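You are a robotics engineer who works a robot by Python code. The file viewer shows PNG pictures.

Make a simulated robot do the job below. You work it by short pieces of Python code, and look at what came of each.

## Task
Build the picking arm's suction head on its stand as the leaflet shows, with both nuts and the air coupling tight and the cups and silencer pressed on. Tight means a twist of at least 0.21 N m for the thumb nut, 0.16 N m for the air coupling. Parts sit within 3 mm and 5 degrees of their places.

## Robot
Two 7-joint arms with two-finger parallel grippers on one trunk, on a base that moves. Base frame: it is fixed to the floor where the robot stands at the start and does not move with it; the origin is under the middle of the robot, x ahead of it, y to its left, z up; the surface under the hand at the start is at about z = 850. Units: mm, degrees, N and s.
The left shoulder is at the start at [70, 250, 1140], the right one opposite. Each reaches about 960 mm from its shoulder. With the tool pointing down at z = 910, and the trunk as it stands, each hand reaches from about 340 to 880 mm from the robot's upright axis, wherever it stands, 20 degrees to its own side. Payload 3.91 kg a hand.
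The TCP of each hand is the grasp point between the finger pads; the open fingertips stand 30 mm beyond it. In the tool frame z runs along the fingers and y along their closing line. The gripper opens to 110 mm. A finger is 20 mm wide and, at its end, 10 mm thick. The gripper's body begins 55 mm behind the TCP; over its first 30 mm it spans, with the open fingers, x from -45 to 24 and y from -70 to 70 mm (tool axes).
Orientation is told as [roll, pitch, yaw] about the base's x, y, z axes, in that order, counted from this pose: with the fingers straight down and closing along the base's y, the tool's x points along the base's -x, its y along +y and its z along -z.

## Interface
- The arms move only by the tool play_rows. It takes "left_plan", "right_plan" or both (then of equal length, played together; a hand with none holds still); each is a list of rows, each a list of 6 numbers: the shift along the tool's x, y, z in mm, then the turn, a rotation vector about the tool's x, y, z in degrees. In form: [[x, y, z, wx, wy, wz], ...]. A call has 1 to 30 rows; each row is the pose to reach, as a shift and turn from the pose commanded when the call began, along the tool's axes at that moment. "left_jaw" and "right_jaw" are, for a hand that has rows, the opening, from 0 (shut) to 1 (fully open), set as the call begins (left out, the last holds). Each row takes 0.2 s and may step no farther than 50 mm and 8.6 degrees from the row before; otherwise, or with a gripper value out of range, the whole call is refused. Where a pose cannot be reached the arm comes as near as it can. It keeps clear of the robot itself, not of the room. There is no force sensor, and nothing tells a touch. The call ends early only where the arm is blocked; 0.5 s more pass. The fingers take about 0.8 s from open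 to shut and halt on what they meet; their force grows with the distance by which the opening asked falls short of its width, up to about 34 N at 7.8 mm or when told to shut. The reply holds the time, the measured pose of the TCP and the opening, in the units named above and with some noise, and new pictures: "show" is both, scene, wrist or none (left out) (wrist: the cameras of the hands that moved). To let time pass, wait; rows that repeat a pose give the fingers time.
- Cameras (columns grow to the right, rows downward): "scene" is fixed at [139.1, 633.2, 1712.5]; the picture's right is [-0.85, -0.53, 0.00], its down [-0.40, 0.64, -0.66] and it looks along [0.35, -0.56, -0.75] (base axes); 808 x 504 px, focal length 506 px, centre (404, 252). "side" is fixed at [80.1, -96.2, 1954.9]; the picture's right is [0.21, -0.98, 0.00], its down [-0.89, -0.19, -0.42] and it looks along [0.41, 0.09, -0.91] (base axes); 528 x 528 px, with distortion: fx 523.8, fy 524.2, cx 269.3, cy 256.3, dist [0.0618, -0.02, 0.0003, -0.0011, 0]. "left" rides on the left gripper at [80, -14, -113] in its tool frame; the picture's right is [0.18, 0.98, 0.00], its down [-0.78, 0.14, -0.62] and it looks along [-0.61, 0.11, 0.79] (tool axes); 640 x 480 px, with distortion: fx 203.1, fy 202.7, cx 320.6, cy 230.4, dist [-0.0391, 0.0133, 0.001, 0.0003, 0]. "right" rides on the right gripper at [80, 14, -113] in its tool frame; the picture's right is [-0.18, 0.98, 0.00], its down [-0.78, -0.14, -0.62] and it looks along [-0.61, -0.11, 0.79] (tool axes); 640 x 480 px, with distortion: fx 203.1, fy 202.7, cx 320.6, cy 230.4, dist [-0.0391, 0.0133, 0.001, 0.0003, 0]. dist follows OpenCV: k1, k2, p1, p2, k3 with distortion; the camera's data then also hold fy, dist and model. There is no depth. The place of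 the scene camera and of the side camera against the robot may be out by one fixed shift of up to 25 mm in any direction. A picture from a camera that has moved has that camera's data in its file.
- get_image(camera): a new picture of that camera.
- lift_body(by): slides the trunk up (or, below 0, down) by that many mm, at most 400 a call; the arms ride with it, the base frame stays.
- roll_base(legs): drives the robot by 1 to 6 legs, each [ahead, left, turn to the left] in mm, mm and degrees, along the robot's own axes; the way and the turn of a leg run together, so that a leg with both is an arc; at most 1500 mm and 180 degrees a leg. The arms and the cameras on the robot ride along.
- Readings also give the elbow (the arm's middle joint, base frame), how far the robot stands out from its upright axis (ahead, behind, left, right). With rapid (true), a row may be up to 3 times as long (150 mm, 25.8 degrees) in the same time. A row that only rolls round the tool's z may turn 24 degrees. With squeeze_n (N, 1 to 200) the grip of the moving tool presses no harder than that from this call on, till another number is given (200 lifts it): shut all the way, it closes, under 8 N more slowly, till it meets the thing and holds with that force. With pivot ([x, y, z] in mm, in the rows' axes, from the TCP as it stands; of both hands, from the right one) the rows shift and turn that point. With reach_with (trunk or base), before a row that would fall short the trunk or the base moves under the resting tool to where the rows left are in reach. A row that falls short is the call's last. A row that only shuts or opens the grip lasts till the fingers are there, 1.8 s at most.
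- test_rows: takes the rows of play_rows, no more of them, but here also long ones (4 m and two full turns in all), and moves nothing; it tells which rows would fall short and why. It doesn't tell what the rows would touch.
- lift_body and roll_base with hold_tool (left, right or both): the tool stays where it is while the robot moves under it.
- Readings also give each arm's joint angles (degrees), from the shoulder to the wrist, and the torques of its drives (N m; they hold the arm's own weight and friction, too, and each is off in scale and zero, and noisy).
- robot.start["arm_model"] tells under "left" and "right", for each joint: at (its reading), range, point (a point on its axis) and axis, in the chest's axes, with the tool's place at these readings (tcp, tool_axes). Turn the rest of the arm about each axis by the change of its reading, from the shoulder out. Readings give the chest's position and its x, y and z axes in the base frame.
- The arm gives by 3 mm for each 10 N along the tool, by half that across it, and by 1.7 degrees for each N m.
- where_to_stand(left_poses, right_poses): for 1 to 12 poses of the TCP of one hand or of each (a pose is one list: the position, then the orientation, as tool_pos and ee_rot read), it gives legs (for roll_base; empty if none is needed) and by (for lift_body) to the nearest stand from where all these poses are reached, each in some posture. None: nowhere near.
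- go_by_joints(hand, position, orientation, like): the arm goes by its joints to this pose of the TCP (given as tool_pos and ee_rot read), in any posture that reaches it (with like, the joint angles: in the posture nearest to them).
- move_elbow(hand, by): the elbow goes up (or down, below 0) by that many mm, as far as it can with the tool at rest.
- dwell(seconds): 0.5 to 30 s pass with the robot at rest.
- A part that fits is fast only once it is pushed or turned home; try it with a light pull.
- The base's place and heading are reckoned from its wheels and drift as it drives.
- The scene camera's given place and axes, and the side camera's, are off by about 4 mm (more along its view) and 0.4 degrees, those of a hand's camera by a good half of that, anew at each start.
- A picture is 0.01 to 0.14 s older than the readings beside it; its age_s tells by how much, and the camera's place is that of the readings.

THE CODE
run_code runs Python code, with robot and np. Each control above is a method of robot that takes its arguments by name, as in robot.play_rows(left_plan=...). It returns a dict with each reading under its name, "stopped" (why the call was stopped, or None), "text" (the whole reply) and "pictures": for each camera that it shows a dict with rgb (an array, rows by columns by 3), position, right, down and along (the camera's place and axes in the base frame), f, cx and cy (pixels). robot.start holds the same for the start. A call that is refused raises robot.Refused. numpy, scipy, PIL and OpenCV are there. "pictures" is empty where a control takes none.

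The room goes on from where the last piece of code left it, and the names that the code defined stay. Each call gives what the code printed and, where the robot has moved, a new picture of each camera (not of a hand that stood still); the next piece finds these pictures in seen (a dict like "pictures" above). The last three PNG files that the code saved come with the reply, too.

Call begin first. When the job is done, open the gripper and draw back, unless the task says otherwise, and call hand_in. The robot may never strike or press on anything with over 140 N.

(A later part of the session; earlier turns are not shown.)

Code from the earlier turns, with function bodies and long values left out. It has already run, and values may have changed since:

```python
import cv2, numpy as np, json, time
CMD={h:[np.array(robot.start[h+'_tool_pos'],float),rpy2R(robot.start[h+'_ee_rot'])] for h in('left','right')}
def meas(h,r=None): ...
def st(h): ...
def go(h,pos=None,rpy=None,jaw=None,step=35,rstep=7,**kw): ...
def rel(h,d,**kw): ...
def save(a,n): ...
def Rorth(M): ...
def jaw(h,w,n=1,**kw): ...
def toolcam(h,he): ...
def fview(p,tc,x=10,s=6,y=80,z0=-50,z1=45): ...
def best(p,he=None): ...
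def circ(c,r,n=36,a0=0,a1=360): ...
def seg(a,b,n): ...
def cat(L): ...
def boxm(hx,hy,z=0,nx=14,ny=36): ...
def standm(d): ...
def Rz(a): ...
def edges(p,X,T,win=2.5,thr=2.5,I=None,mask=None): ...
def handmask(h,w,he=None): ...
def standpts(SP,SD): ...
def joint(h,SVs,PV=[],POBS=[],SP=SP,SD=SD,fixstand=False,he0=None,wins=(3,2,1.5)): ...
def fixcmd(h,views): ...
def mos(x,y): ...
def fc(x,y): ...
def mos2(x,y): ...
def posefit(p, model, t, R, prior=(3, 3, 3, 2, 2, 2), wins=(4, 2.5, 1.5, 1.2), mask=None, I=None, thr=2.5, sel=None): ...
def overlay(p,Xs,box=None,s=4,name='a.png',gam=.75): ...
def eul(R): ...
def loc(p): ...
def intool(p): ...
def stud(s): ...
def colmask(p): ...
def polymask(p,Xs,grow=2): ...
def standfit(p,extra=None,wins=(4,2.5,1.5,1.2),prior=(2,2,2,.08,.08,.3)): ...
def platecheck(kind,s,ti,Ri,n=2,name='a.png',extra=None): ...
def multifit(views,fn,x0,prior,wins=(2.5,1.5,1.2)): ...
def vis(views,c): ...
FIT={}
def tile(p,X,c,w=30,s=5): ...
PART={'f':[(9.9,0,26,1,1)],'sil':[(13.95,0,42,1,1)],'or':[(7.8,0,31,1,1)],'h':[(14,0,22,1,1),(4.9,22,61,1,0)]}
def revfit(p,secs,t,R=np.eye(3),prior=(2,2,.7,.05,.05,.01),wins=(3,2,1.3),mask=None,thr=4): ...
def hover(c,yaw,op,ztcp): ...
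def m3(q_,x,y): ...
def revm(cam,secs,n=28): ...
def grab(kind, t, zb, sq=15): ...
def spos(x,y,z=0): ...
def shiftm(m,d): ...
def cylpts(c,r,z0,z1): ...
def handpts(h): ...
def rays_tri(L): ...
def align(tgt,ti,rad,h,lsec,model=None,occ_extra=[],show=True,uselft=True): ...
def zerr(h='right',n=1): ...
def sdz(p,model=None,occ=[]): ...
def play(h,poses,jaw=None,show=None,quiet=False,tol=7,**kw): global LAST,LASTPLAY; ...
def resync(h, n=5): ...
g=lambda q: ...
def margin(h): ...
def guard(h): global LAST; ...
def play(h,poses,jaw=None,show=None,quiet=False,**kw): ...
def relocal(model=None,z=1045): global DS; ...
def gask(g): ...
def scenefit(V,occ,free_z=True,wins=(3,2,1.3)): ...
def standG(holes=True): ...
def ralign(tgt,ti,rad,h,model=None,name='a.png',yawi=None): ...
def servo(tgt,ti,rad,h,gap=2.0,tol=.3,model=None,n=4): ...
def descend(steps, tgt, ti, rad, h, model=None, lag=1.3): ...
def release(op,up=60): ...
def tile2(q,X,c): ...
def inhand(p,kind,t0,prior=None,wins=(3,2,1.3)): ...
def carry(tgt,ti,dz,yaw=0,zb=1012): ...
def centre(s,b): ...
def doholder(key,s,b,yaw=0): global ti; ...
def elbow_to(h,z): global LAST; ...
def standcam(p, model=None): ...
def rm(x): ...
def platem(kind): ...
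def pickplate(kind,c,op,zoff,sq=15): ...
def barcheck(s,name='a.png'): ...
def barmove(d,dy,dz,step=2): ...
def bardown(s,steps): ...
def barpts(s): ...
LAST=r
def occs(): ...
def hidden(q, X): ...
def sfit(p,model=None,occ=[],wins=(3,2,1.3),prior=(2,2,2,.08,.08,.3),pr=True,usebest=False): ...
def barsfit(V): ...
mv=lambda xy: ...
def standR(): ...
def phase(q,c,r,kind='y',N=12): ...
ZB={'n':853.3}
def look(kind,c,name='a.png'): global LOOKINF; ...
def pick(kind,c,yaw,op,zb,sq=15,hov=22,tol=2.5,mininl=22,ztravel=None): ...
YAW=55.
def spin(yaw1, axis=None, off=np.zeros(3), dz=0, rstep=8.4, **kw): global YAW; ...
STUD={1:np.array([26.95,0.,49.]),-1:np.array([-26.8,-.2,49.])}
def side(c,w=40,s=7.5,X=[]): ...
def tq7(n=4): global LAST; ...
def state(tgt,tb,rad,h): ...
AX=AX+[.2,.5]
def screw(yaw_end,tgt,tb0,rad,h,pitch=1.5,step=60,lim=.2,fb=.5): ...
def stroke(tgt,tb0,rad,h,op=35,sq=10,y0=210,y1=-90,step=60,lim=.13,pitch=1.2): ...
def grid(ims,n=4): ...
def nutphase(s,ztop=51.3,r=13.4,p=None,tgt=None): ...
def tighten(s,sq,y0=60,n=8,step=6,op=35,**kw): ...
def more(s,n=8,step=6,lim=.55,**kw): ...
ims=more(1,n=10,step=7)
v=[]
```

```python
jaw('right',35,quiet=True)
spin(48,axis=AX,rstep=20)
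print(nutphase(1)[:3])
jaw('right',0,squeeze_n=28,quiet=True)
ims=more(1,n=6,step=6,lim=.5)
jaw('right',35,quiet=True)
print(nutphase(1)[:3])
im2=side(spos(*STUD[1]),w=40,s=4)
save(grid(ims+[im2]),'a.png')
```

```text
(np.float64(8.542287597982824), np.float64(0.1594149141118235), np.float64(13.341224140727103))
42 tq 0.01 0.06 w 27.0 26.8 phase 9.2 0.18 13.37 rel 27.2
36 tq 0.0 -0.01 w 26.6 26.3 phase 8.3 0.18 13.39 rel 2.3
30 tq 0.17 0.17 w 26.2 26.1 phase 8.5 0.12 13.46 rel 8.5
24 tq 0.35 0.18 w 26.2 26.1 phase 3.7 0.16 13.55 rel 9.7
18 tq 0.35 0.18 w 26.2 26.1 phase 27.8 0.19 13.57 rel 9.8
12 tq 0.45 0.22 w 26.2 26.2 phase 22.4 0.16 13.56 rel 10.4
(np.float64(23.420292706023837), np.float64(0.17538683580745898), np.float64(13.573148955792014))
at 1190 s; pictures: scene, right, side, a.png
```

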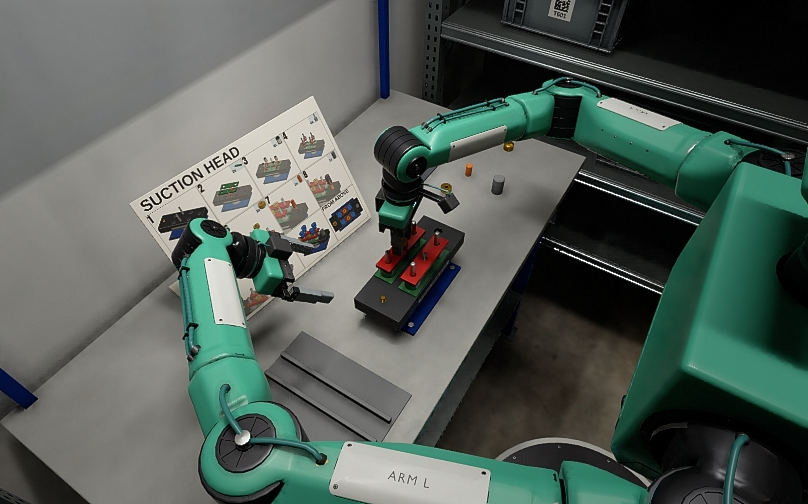

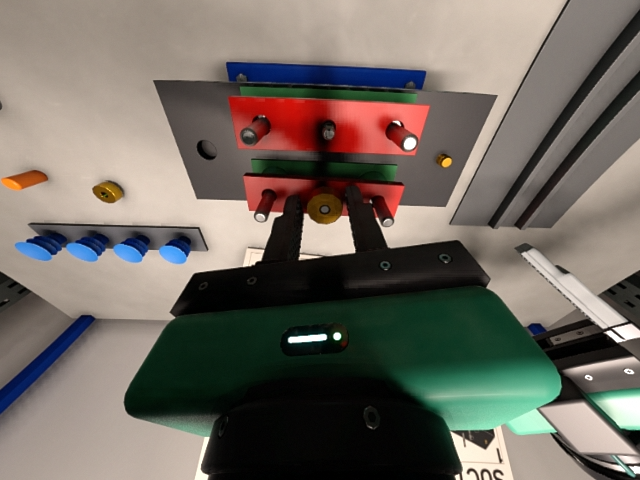

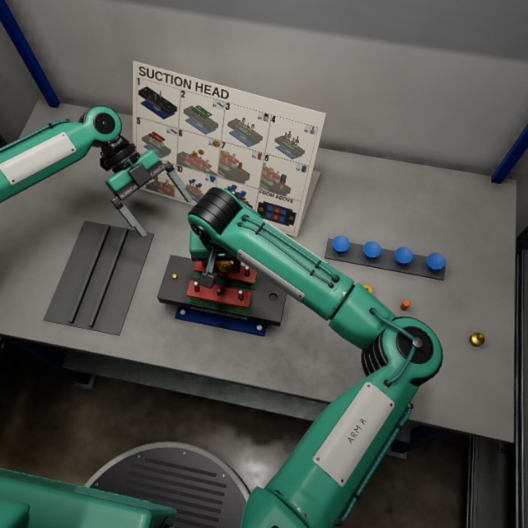

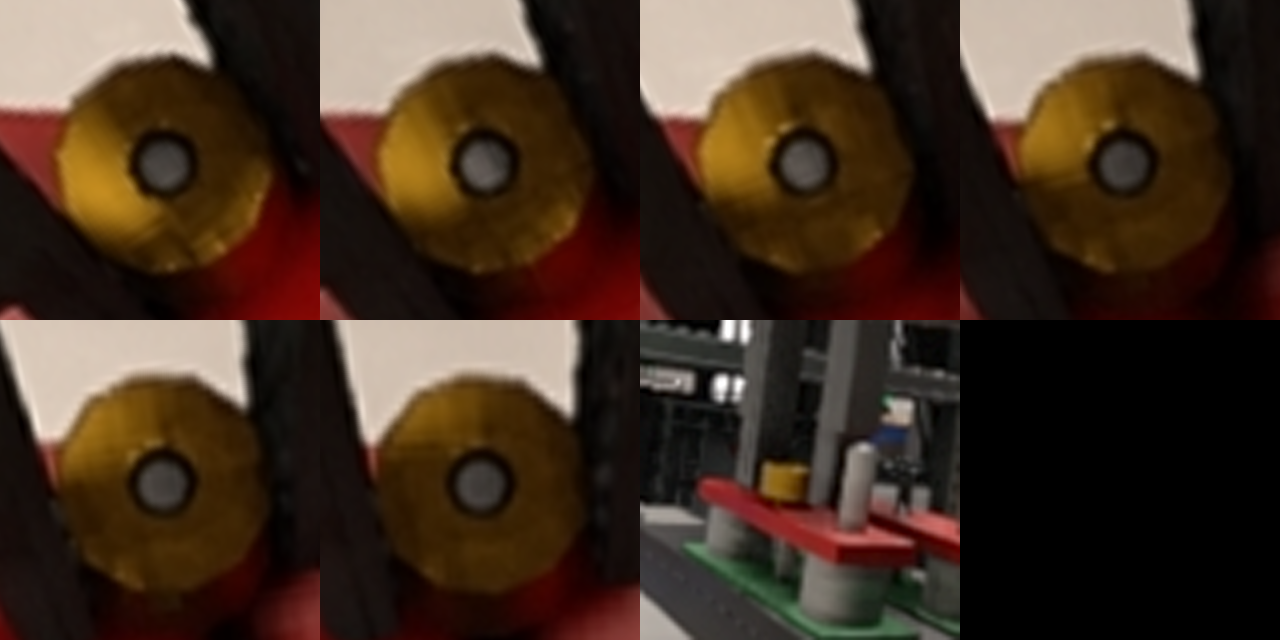

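```python
rel('right',[0,0,25],step=8,quiet=True);rel('right',[0,0,45],step=20,quiet=True)
print(FIT['n2'],PART['n'],ZB)
ti=pick('n',FIT['n2'][:2],4.3,42,32,sq=20,hov=18)
YAW=4.3
print(ti,LAST['right_elbow'],margin('right'))
```

```text
[ 536.43 -208.66   13.23  853.54  866.08] [(13.2, 0, 12.9, 3, 1), (4.3, 13, 13, 1, 0)] {'n': 853.3}
look [ 536.06 -208.74  853.48] d [-0.37 -0.08  0.18] 72 51 [0.09 0.04 0.14] free-cmd [ 0.25  0.41 -0.29]
r t 1203.2 pos [ 536.1 -209.1  887.1] rpy [0.  0.  4.6] err [ 0.04 -0.36  1.62] [0.  0.  0.3] w 26.8
inhand [ 0.68  0.04 31.99] [-0.07 -0.21  0.  ] 67 46 [0.12 0.07 0.14] w 26.8
inhand [ 0.68  0.01 32.  ] [-0.1  -0.19  0.  ] 70 50 [0.11 0.06 0.14] w 26.8
[ 0.68  0.03 32.  ] [199.7, -373.8, 1141.1] 119.30000000000001
at 1205 s; pictures: scene, right, side, c.png
```

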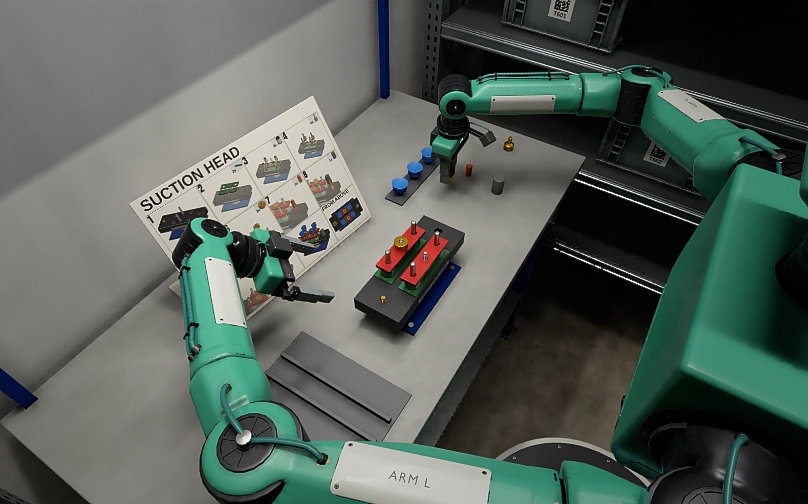

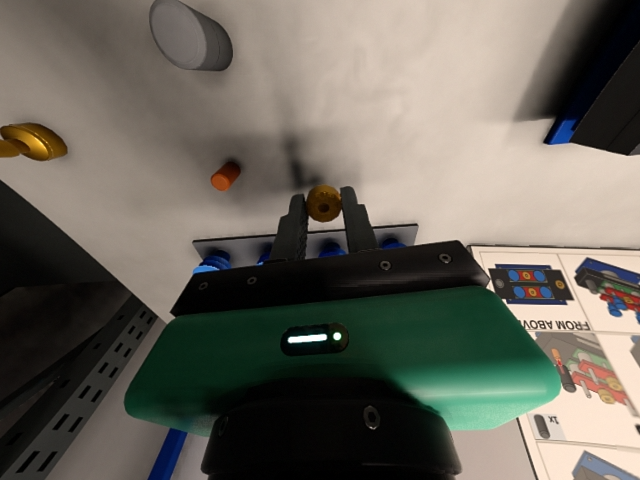

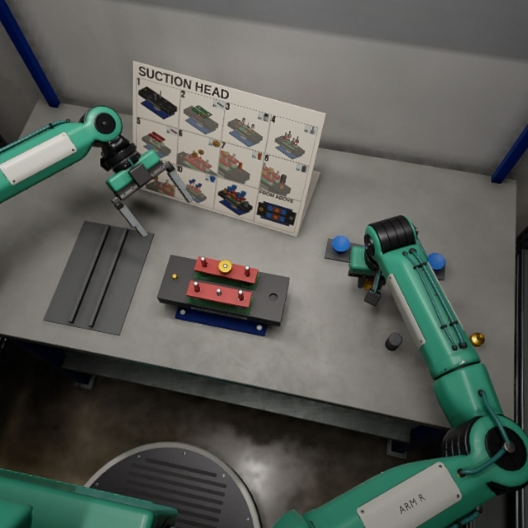

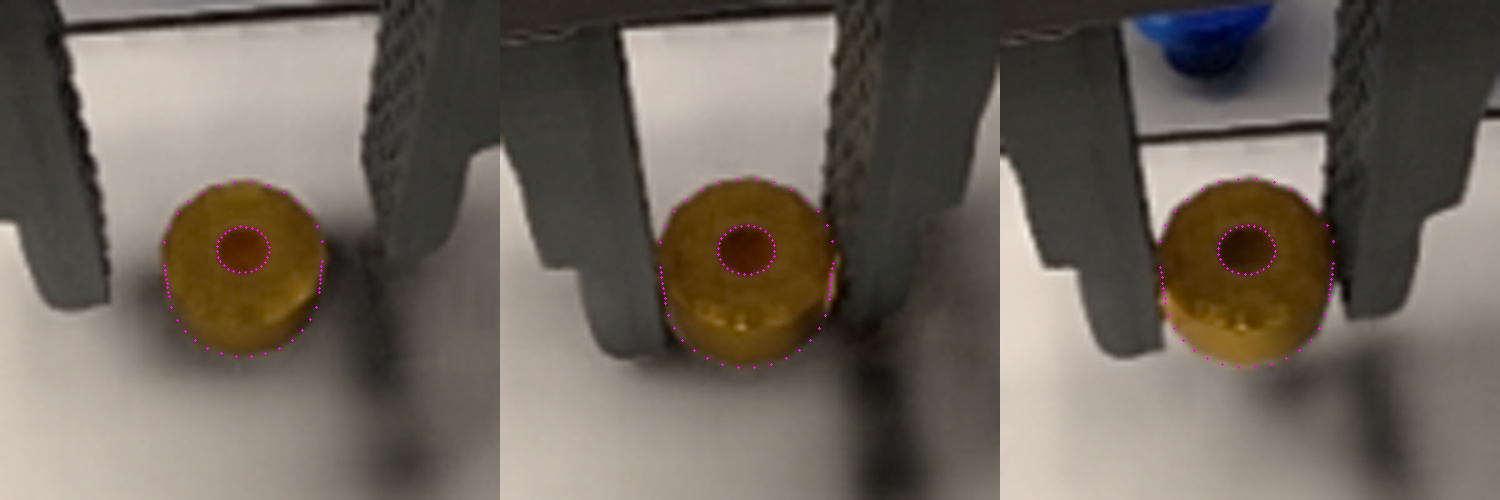

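```python
tb=ti+[0,0,4.7];T=np.array(STUD[-1])
W=spos(*T)
go('right',[*CMD['right'][0][:2],1050],None,quiet=True)
go('right',[W[0],W[1],1050],None,quiet=True)
elbow_to('right',1300)
spin(200,rstep=20)
carry(W,tb,7,yaw=200,zb=1005)
d,im=servo(T,tb,13.5,17.7,gap=2.0,tol=.3)
im2=side(W,w=40,s=7.5)
save(np.hstack([im,im2]),'a.png');st('right');print(LAST['right_joint angles'],LAST['right_elbow'])
```

```text
elbow [312.8, -260.7, 1183.7] [82.7, 32.8, -78.0, 109.5, 86.6, -99.5, 71.1] None 239.3
  stand r d [-0.38 -1.16  0.04] [-0.01 -0.01 -0.44] 186 119 [0.04 0.04 0.06]
  move [-0.32 -1.08 -6.96]
  stand r d [-0.95 -1.33 -0.11] [ 0.03 -0.02 -0.39] 187 116 [0.03 0.04 0.05]
  move [-0.6  -0.4  -2.16]
  stand r d [-0.36 -1.39 -0.17] [ 0.   -0.04 -0.36] 187 127 [0.04 0.04 0.05]
  move [ 0.47 -0.09 -2.07]
  stand r d [-0.32 -0.82 -0.15] [ 0.04 -0.01 -0.44] 185 117 [0.03 0.04 0.05]
  move [ 0.13  0.54 -1.97]
  stand r d [-0.17 -0.36 -0.13] [ 0.05 -0.03 -0.44] 185 116 [0.04 0.04 0.05]
  move [ 0.15  0.53 -1.98]
r t 1221.3 pos [ 428.7   87.  1014.2] rpy [   0.    -0.2 -159.9] err [-0.03 -1.54  0.66] [-0.07  0.19  0.1 ] w 26.8
[82.3, 33.6, -83.0, 109.7, 84.8, -94.7, -124.9] [309.4, -264.9, 1177.3]
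at 1221 s; pictures: scene, right, side, a.png
```

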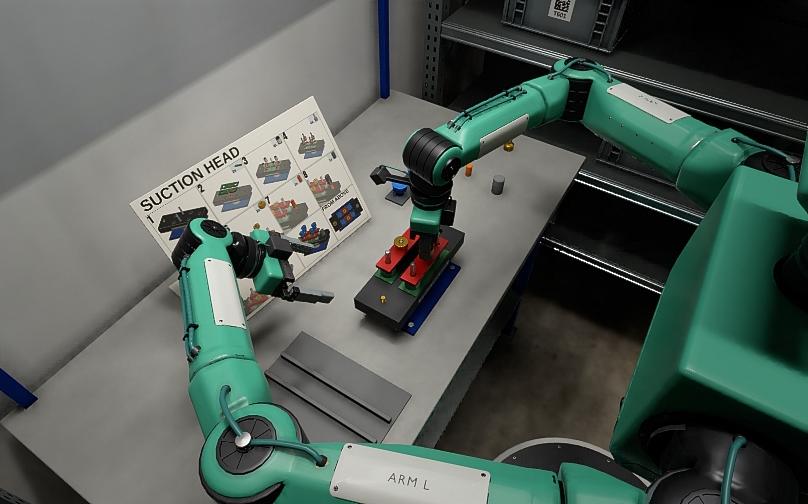

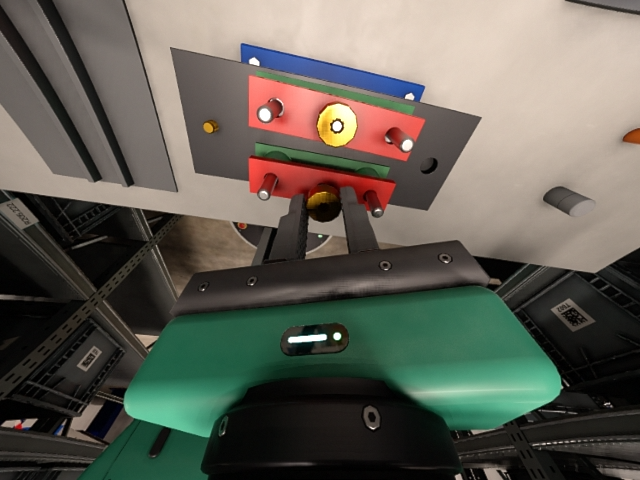

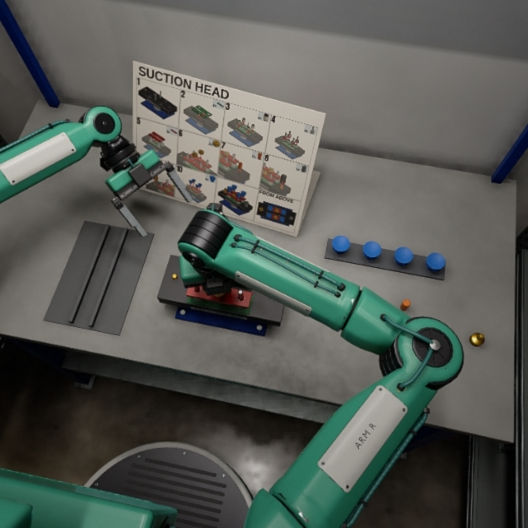

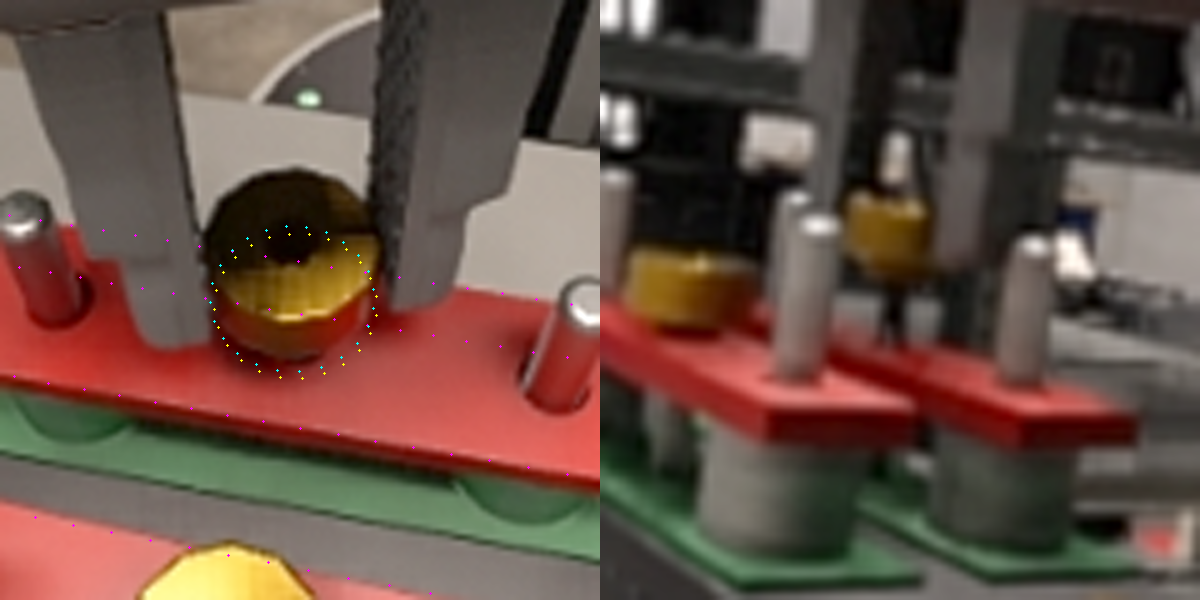

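```python
rel('right',[0,0.1,0],quiet=True)
d,im=descend([2,2,2,2,1.5,1.5,1,1],T,tb,13.5,17.7,lag=1.0)
im2=side(W,w=40,s=7.5)
save(np.hstack([im,im2]),'a.png');st('right')
```

```text
stand r d [-0.18 -0.26 -0.14] [ 0.03 -0.02 -0.43] 184 114 [0.04 0.04 0.05]
  move [ 0.16  0.55 -1.99]
  stand r d [-0.75 -0.65  0.27] [-0.01 -0.02 -0.31] 183 117 [0.03 0.04 0.05]
  move [-0.45  0.05  0.42]
     depth 0.42 lag -0.41 tq [22.6, -0.51, 9.15, 0.46, 0.53, -0.75, 0.06]
  stand r d [-0.54 -0.62 -0.19] [-0.07 -0.   -0.3 ] 184 115 [0.03 0.04 0.05]
  move [-0.26  0.12  1.97]
     depth 1.97 lag 0.04 tq [21.45, 0.42, 8.6, 0.6, 0.47, -0.92, 0.01]
  stand r d [-0.75 -0.52 -0.38] [-0.03  0.01 -0.32] 180 124 [0.03 0.04 0.05]
  move [-0.43  0.18  3.78]
     depth 3.78 lag 0.23 tq [21.78, 0.27, 8.85, 0.24, 0.59, -0.75, -0.03]
  stand r d [-0.68 -0.73 -0.31] [-0.04 -0.04 -0.37] 184 115 [0.03 0.04 0.05]
  move [-0.38  0.1   5.84]
     depth 5.84 lag 0.17 tq [22.21, 0.66, 9.45, 0.33, 0.18, -0.44, 0.0]
  stand r d [-0.5  -0.75  0.04] [-0.05 -0.03 -0.31] 179 114 [0.03 0.04 0.05]
  move [-0.23 -0.01  7.68]
     depth 7.68 lag -0.17 tq [21.97, 0.91, 9.52, 0.56, 0.43, -0.85, -0.02]
  stand r d [-0.55 -1.16 -0.28] [-0.02 -0.04 -0.35] 179 115 [0.03 0.04 0.05]
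  move [-0.21 -0.41  8.86]
     depth 8.86 lag 0.15 tq [22.6, -0.04, 9.67, -0.36, 0.12, -0.64, -0.05]
  stand r d [-0.51 -1.14 -1.3 ] [-0.04 -0.06 -0.33] 179 123 [0.03 0.04 0.05]
  move [-0.25 -0.39  8.83]
     depth 8.83 lag 1.18 tq [21.12, 0.6, 9.16, 0.96, 0.52, -0.63, 0.05]
r t 1230.9 pos [ 428.6   90.  1002.7] rpy [  -0.2    0.  -159.7] err [-0.13  1.36  1.16] [0.19 0.07 0.3 ] w 26.7
at 1231 s; pictures: scene, right, side, a.png
```

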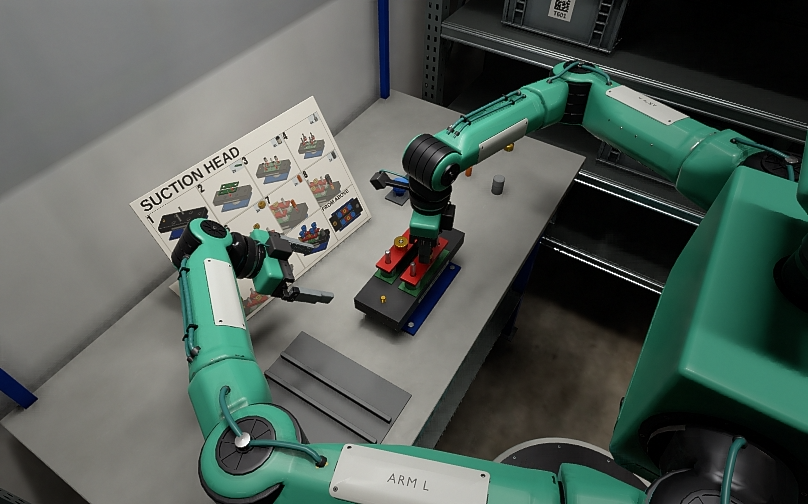

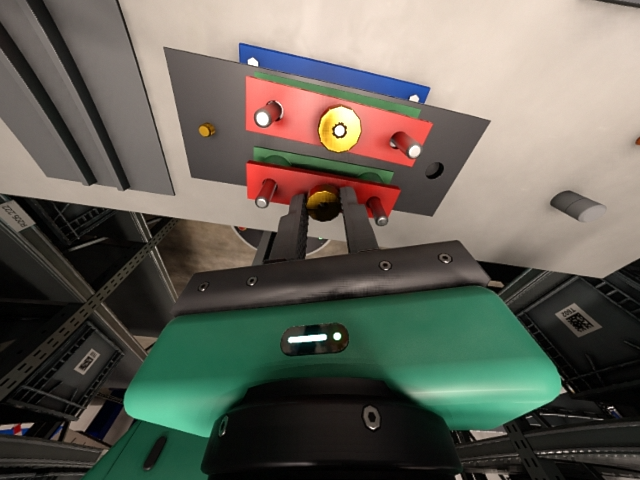

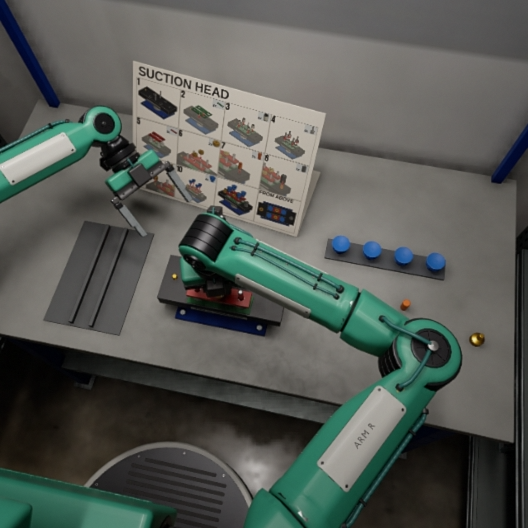

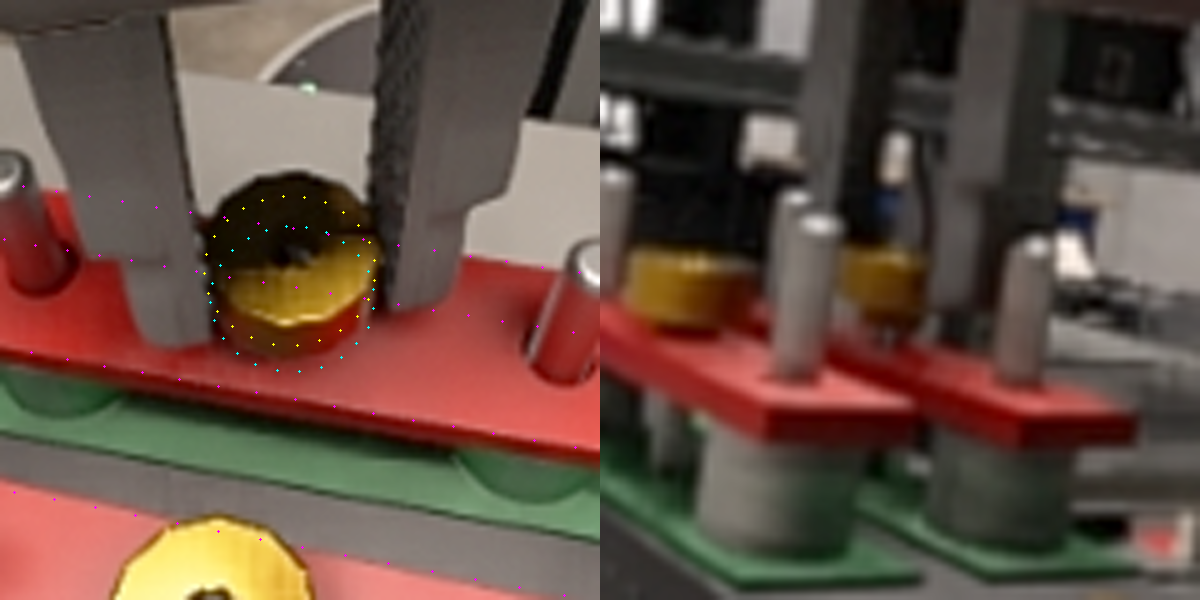

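```python
ims=[]
for y in [140,80,20,-40,-80]:
    spin(y,off=tb,dz=-.15)
    print('   tq now',LASTPLAY['right_joint torques'][6])
    d,dz,tq,im=state(T,tb,13.5,17.7);ims.append(im)
rel('right',[0,0,1.5],step=1.5,quiet=True);d,dz,tq,im=state(T,tb,13.5,17.7);ims.append(im)
rel('right',[0,0,1.5],step=1.5,quiet=True);d,dz,tq,im=state(T,tb,13.5,17.7);ims.append(im)
im2=side(W,w=40,s=4.5)
save(grid(ims+[im2]),'a.png');st('right')
```

```text
tq now 0.0
yaw 140 move/depth [-0.05  0.35  9.48] stand dz -0.84 inl 113 yawerr 0.06 tq7 0.05 w 26.7 q7 -65.1 tq [21.41, 0.08, 8.69, 0.62, 0.26, -0.38]
   tq now 0.09
yaw 80 move/depth [0.25 0.61 9.48] stand dz -0.95 inl 87 yawerr 0.18 tq7 0.007 w 26.6 q7 -5.7 tq [19.92, 0.72, 8.01, 0.31, 0.2, -0.45]
   tq now 0.01
yaw 20 move/depth [1.   0.1  9.78] stand dz -0.9 inl 133 yawerr 0.3 tq7 0.037 w 26.6 q7 53.6 tq [21.48, 1.8, 8.98, -0.37, -0.2, -0.84]
   tq now -0.09
yaw -40 move/depth [ 0.11 -0.24 10.23] stand dz -0.6 inl 104 yawerr -0.13 tq7 -0.033 w 26.0 q7 114.1 tq [20.4, 1.0, 7.95, 1.23, 0.52, -0.8]
   tq now -0.09
yaw -80 move/depth [ 0.14 -0.04 10.62] stand dz -0.28 inl 70 yawerr -0.04 tq7 -0.04 w 26.0 q7 153.7 tq [20.99, 0.05, 8.58, 0.68, 0.12, -0.36]
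yaw -80 move/depth [ 0.15 -0.03 10.56] stand dz 1.17 inl 69 yawerr 0.05 tq7 0.01 w 26.0 q7 153.7 tq [24.17, 0.86, 11.25, 1.02, -0.01, -0.43]
yaw -80 move/depth [ 0.15 -0.03 10.57] stand dz 2.68 inl 70 yawerr 0.06 tq7 0.053 w 26.0 q7 153.7 tq [25.85, 0.74, 12.61, 1.21, -0.07, -0.43]
r t 1256.0 pos [ 429.6   88.3 1002.6] rpy [  0.   0. -80.] err [ 0.13  0.13 -1.19] [0. 0. 0.] w 26.0
at 1256 s; pictures: scene, right, side, a.png
```

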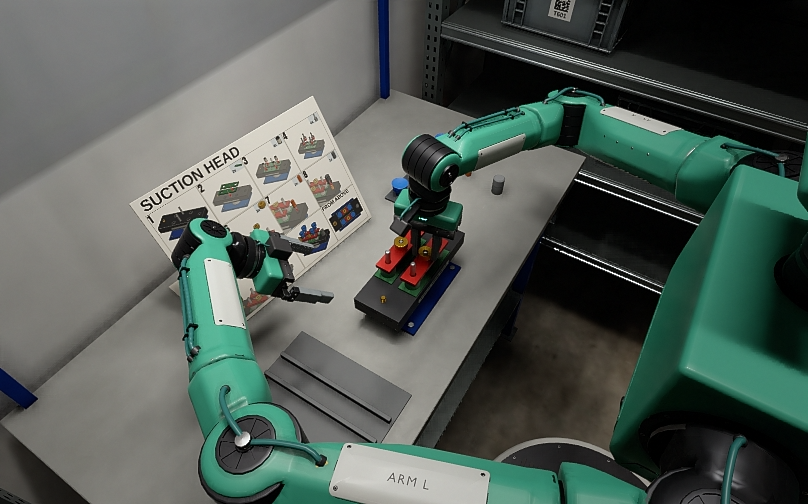

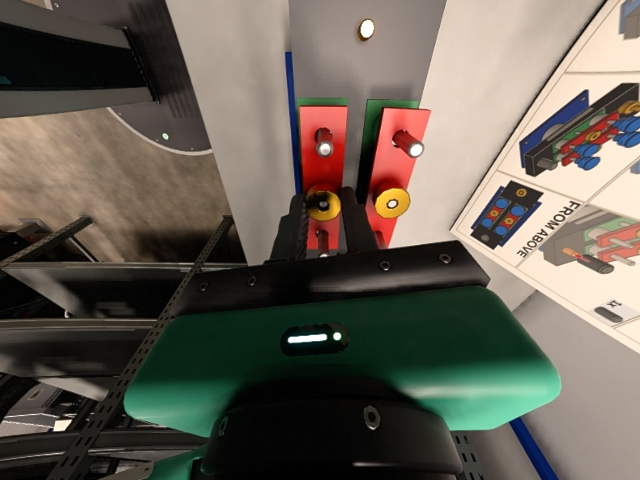

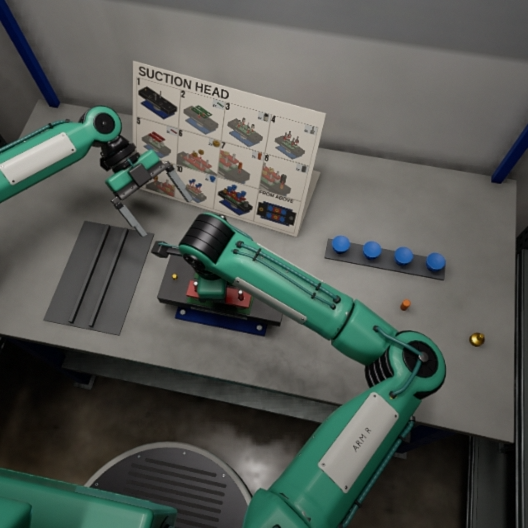

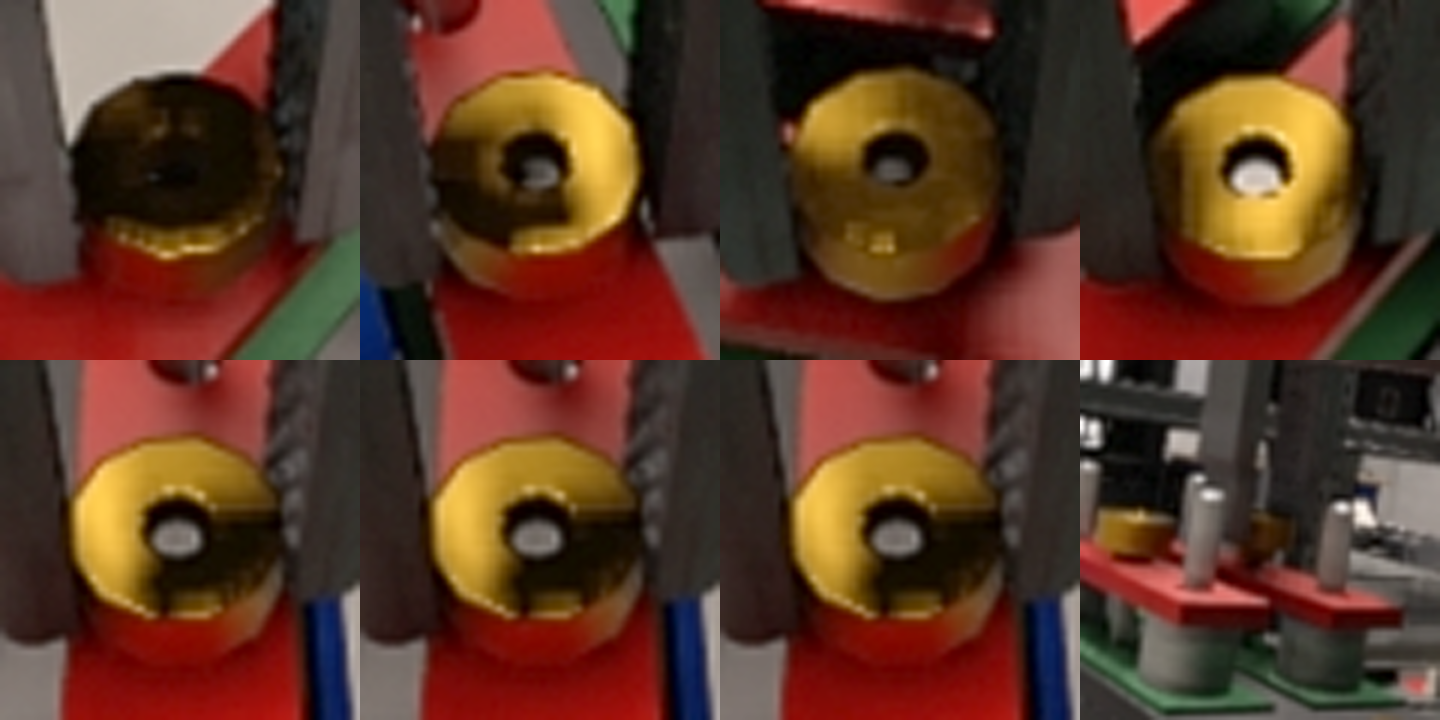

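```python
rel('right',[0,0,-2.7],step=1.5,quiet=True)
AX=(CMD['right'][0]+CMD['right'][1]@np.array([tb[0],tb[1],0]))[:2]+np.array([.2,.1])
tb0=np.array([0,0,tb[2]]);print(AX)
def screw(yaw_end,tgt,tb0,rad,h,pitch=1.5,step=60,lim=.2,fb=.5):
    ims=[]
    d,dz,tq,im=state(tgt,tb0,rad,h);ims.append(im)
    while YAW>yaw_end+1e-6:
        y1=max(yaw_end,YAW-step)
        dzz=-pitch*(YAW-y1)/360-np.clip(fb*(dz+.2),-.5,.5)
        spin(y1,axis=AX,dz=dzz,rstep=10);t0=LASTPLAY['right_joint torques'][6];print('  now',t0,end=' ')
        d,dz,tq,im=state(tgt,tb0,rad,h);ims.append(im)
        if abs(tq)>lim or t0>lim+.1: break
    return ims
out=[]
for k in range(3):
    ims=stroke(T,tb0,13.5,17.7,y0=220,y1=-80,step=100,pitch=1.5,lim=.15)
    out+=[ims[-2],ims[-1],side(W,w=40,s=4.5)]
    if YAW>-79: break
save(grid(out,3),'a.png');st('right');print(LAST['right_elbow'],margin('right'))
```

```text
[429.58  88.95]
yaw 220 move/depth [ 0.42  0.03 10.23] stand dz -0.36 inl 114 yawerr 0.19 tq7 -0.073 w 27.4 q7 -145.2 tq [22.36, 0.16, 10.05, -1.84, -0.54, -0.16]
  now -0.02 yaw 120 move/depth [-0.13  0.85 10.8 ] stand dz -0.15 inl 85 yawerr -0.04 tq7 -0.073 w 26.5 q7 -45.1 tq [21.74, -0.16, 8.94, 0.07, 0.25, -0.34]
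  now 0.06 yaw 20 move/depth [ 1.34  0.3  11.1 ] stand dz -0.37 inl 134 yawerr -0.25 tq7 0.04 w 26.5 q7 54.5 tq [23.19, 1.57, 10.15, -0.83, -0.73, -0.37]
  now 0.11 yaw -80 move/depth [ 0.16 -0.43 11.78] stand dz -0.0 inl 72 yawerr -0.35 tq7 0.013 w 26.5 q7 153.9 tq [22.49, 1.35, 9.86, 0.46, -0.19, -0.57]
yaw 220 move/depth [ 0.18 -0.06 11.25] stand dz -0.51 inl 130 yawerr 0.17 tq7 0.0 w 27.5 q7 -144.9 tq [23.2, 0.3, 10.01, -0.52, 0.08, -0.45]
  now 0.01 yaw 120 move/depth [-0.39  1.08 11.96] stand dz -0.12 inl 91 yawerr 0.0 tq7 -0.017 w 26.5 q7 -44.9 tq [23.52, 0.45, 10.14, 0.1, 0.07, -0.48]
  now 0.0 yaw 20 move/depth [ 1.45  0.38 12.24] stand dz -0.36 inl 136 yawerr -0.07 tq7 0.04 w 26.3 q7 54.6 tq [23.34, 1.61, 10.11, 0.01, -0.58, -0.32]
  now 0.06 yaw -80 move/depth [ 0.16 -0.28 13.01] stand dz 0.12 inl 74 yawerr -0.12 tq7 -0.01 w 26.3 q7 153.9 tq [21.34, -0.19, 8.58, 0.44, 0.26, -0.33]
yaw 220 move/depth [ 0.38  0.05 12.38] stand dz -0.52 inl 117 yawerr 0.31 tq7 0.003 w 27.3 q7 -145.0 tq [22.96, 0.41, 9.92, -0.36, -0.58, -0.15]
  now 0.01 yaw 120 move/depth [-0.39  1.2  13.06] stand dz -0.15 inl 87 yawerr -0.07 tq7 -0.053 w 26.5 q7 -45.0 tq [21.65, -1.7, 8.62, 1.21, 0.64, 0.04]
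  now 0.07 yaw 20 move/depth [ 1.6   0.37 13.47] stand dz -0.28 inl 138 yawerr -0.12 tq7 -0.007 w 26.5 q7 54.5 tq [22.31, 0.05, 8.89, -0.04, -0.33, -0.12]
  now -0.02 yaw -80 move/depth [ 0.16 -0.66 14.13] stand dz 0.07 inl 67 yawerr -0.34 tq7 0.01 w 26.5 q7 153.9 tq [22.65, 1.43, 10.4, 0.61, -0.31, -0.7]
r t 1321.1 pos [429.4  88.5 998.2] rpy [  0.2   0.1 -80.4] err [-0.18 -0.45  0.56] [ 0.13 -0.18 -0.4 ] w 26.5
[302.3, -255.1, 1116.8] 241.3
at 1321 s; pictures: scene, right, side, a.png
```

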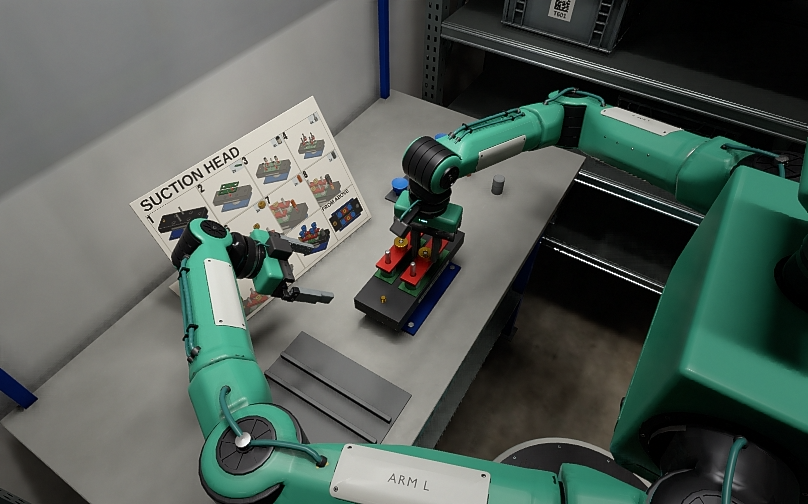

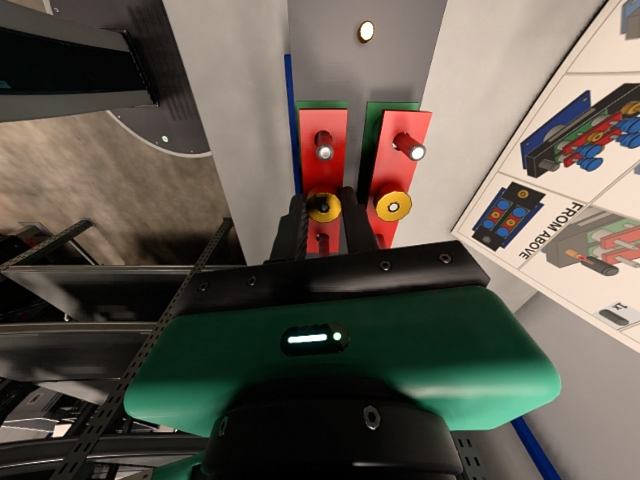

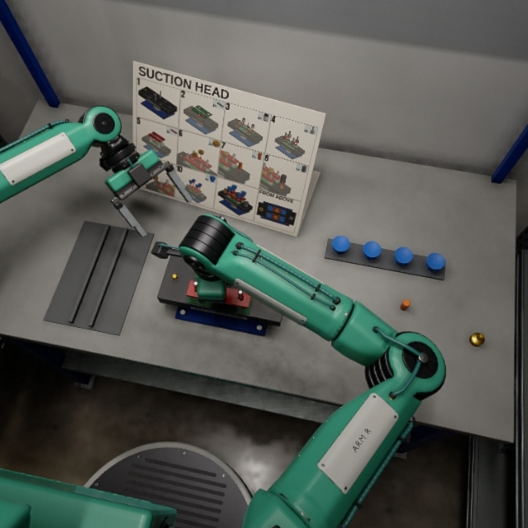

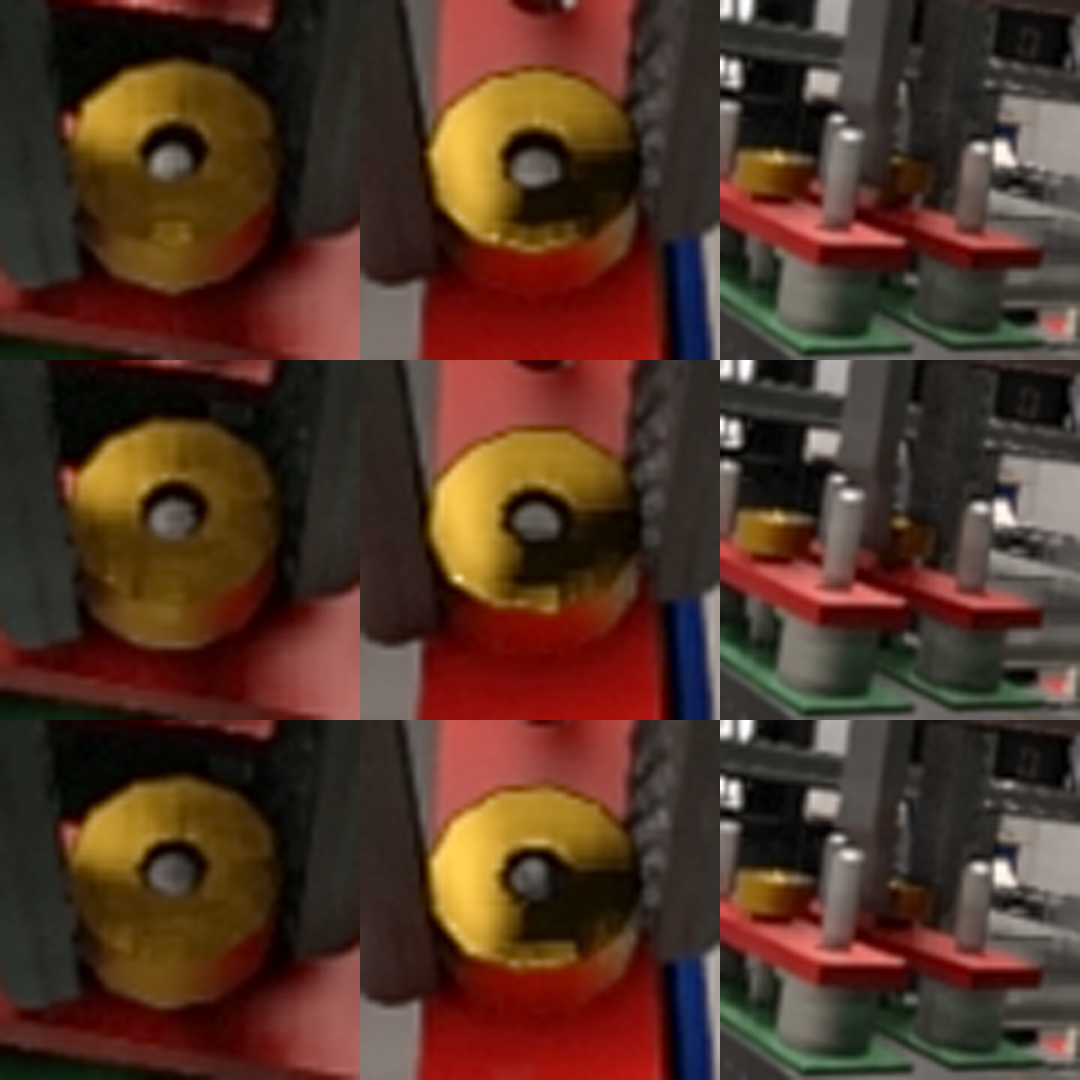

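```python
ims=stroke(T,tb0,13.5,17.7,y0=220,y1=-80,step=50,pitch=1.3,lim=.15)
save(grid(ims+[side(W,w=40,s=4.5)]),'b.png')
ims=tighten(-1,10,y0=40,n=7)
save(grid(ims),'a.png')
```

```text
yaw 220 move/depth [ 0.47  0.   13.99] stand dz -0.06 inl 117 yawerr 0.2 tq7 0.003 w 27.3 q7 -144.8 tq [22.79, 0.09, 10.61, -0.16, 0.0, -0.37]
  now -0.05 yaw 170 move/depth [ 0.51 -0.13 14.09] stand dz -0.15 inl 128 yawerr 0.31 tq7 0.003 w 27.2 q7 -95.1 tq [23.05, 1.63, 9.73, -0.19, -0.12, -0.86]
  now 0.08 yaw 120 move/depth [-0.32  1.22 14.26] stand dz -0.19 inl 82 yawerr -0.32 tq7 -0.037 w 26.6 q7 -44.6 tq [21.07, -1.32, 8.87, 0.71, 0.55, -0.13]
  now -0.06 yaw 70 move/depth [ 0.78  1.34 14.11] stand dz -0.57 inl 94 yawerr -0.32 tq7 -0.073 w 26.5 q7 5.2 tq [21.41, -0.16, 9.03, 0.16, 0.15, -0.5]
  now 0.0 yaw 20 move/depth [ 1.68  0.36 14.54] stand dz -0.23 inl 134 yawerr 0.19 tq7 0.047 w 26.5 q7 54.5 tq [23.66, 0.11, 10.19, -0.77, -0.62, -0.49]
  now -0.01 yaw -30 move/depth [ 1.1  -0.87 14.95] stand dz -0.01 inl 118 yawerr 0.32 tq7 0.033 w 26.5 q7 104.5 tq [23.28, 1.32, 9.99, -0.45, -0.11, -0.89]
  now 0.1 yaw -80 move/depth [ 0.    0.58 15.03] stand dz -0.1 inl 65 yawerr 0.27 tq7 0.013 w 26.9 q7 153.8 tq [21.59, 0.38, 9.51, 0.83, -0.08, -0.31]
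open phase 26.1 0.16
gripped w 27.2 tq -0.057
34 tq 0.0 0.0 0.01 w 26.6 26.5 phase 29.4 0.08 13.34 rel 25.4 yawerr 0.3
28 tq 0.14 0.05 0.12 w 26.4 26.6 phase 22.1 0.14 13.41 rel 24.1 yawerr 0.1
22 tq 0.12 0.1 0.08 w 26.6 26.5 phase 16.4 0.2 13.47 rel 24.4 yawerr 0.2
16 tq 0.1 0.07 0.01 w 26.8 26.7 phase 10.2 0.17 13.5 rel 24.2 yawerr 0.1
10 tq 0.16 0.13 0.01 w 26.9 26.8 phase 6.6 0.19 13.51 rel 26.6 yawerr 0.2
4 tq 0.07 0.06 0.04 w 26.8 26.8 phase 1.5 0.22 13.51 rel 27.5 yawerr 0.3
-2 tq 0.13 0.11 0.08 w 26.9 26.9 phase 25.5 0.21 13.41 rel 27.5 yawerr 0.2
at 1370 s; pictures: scene, right, side, b.png, a.png
```

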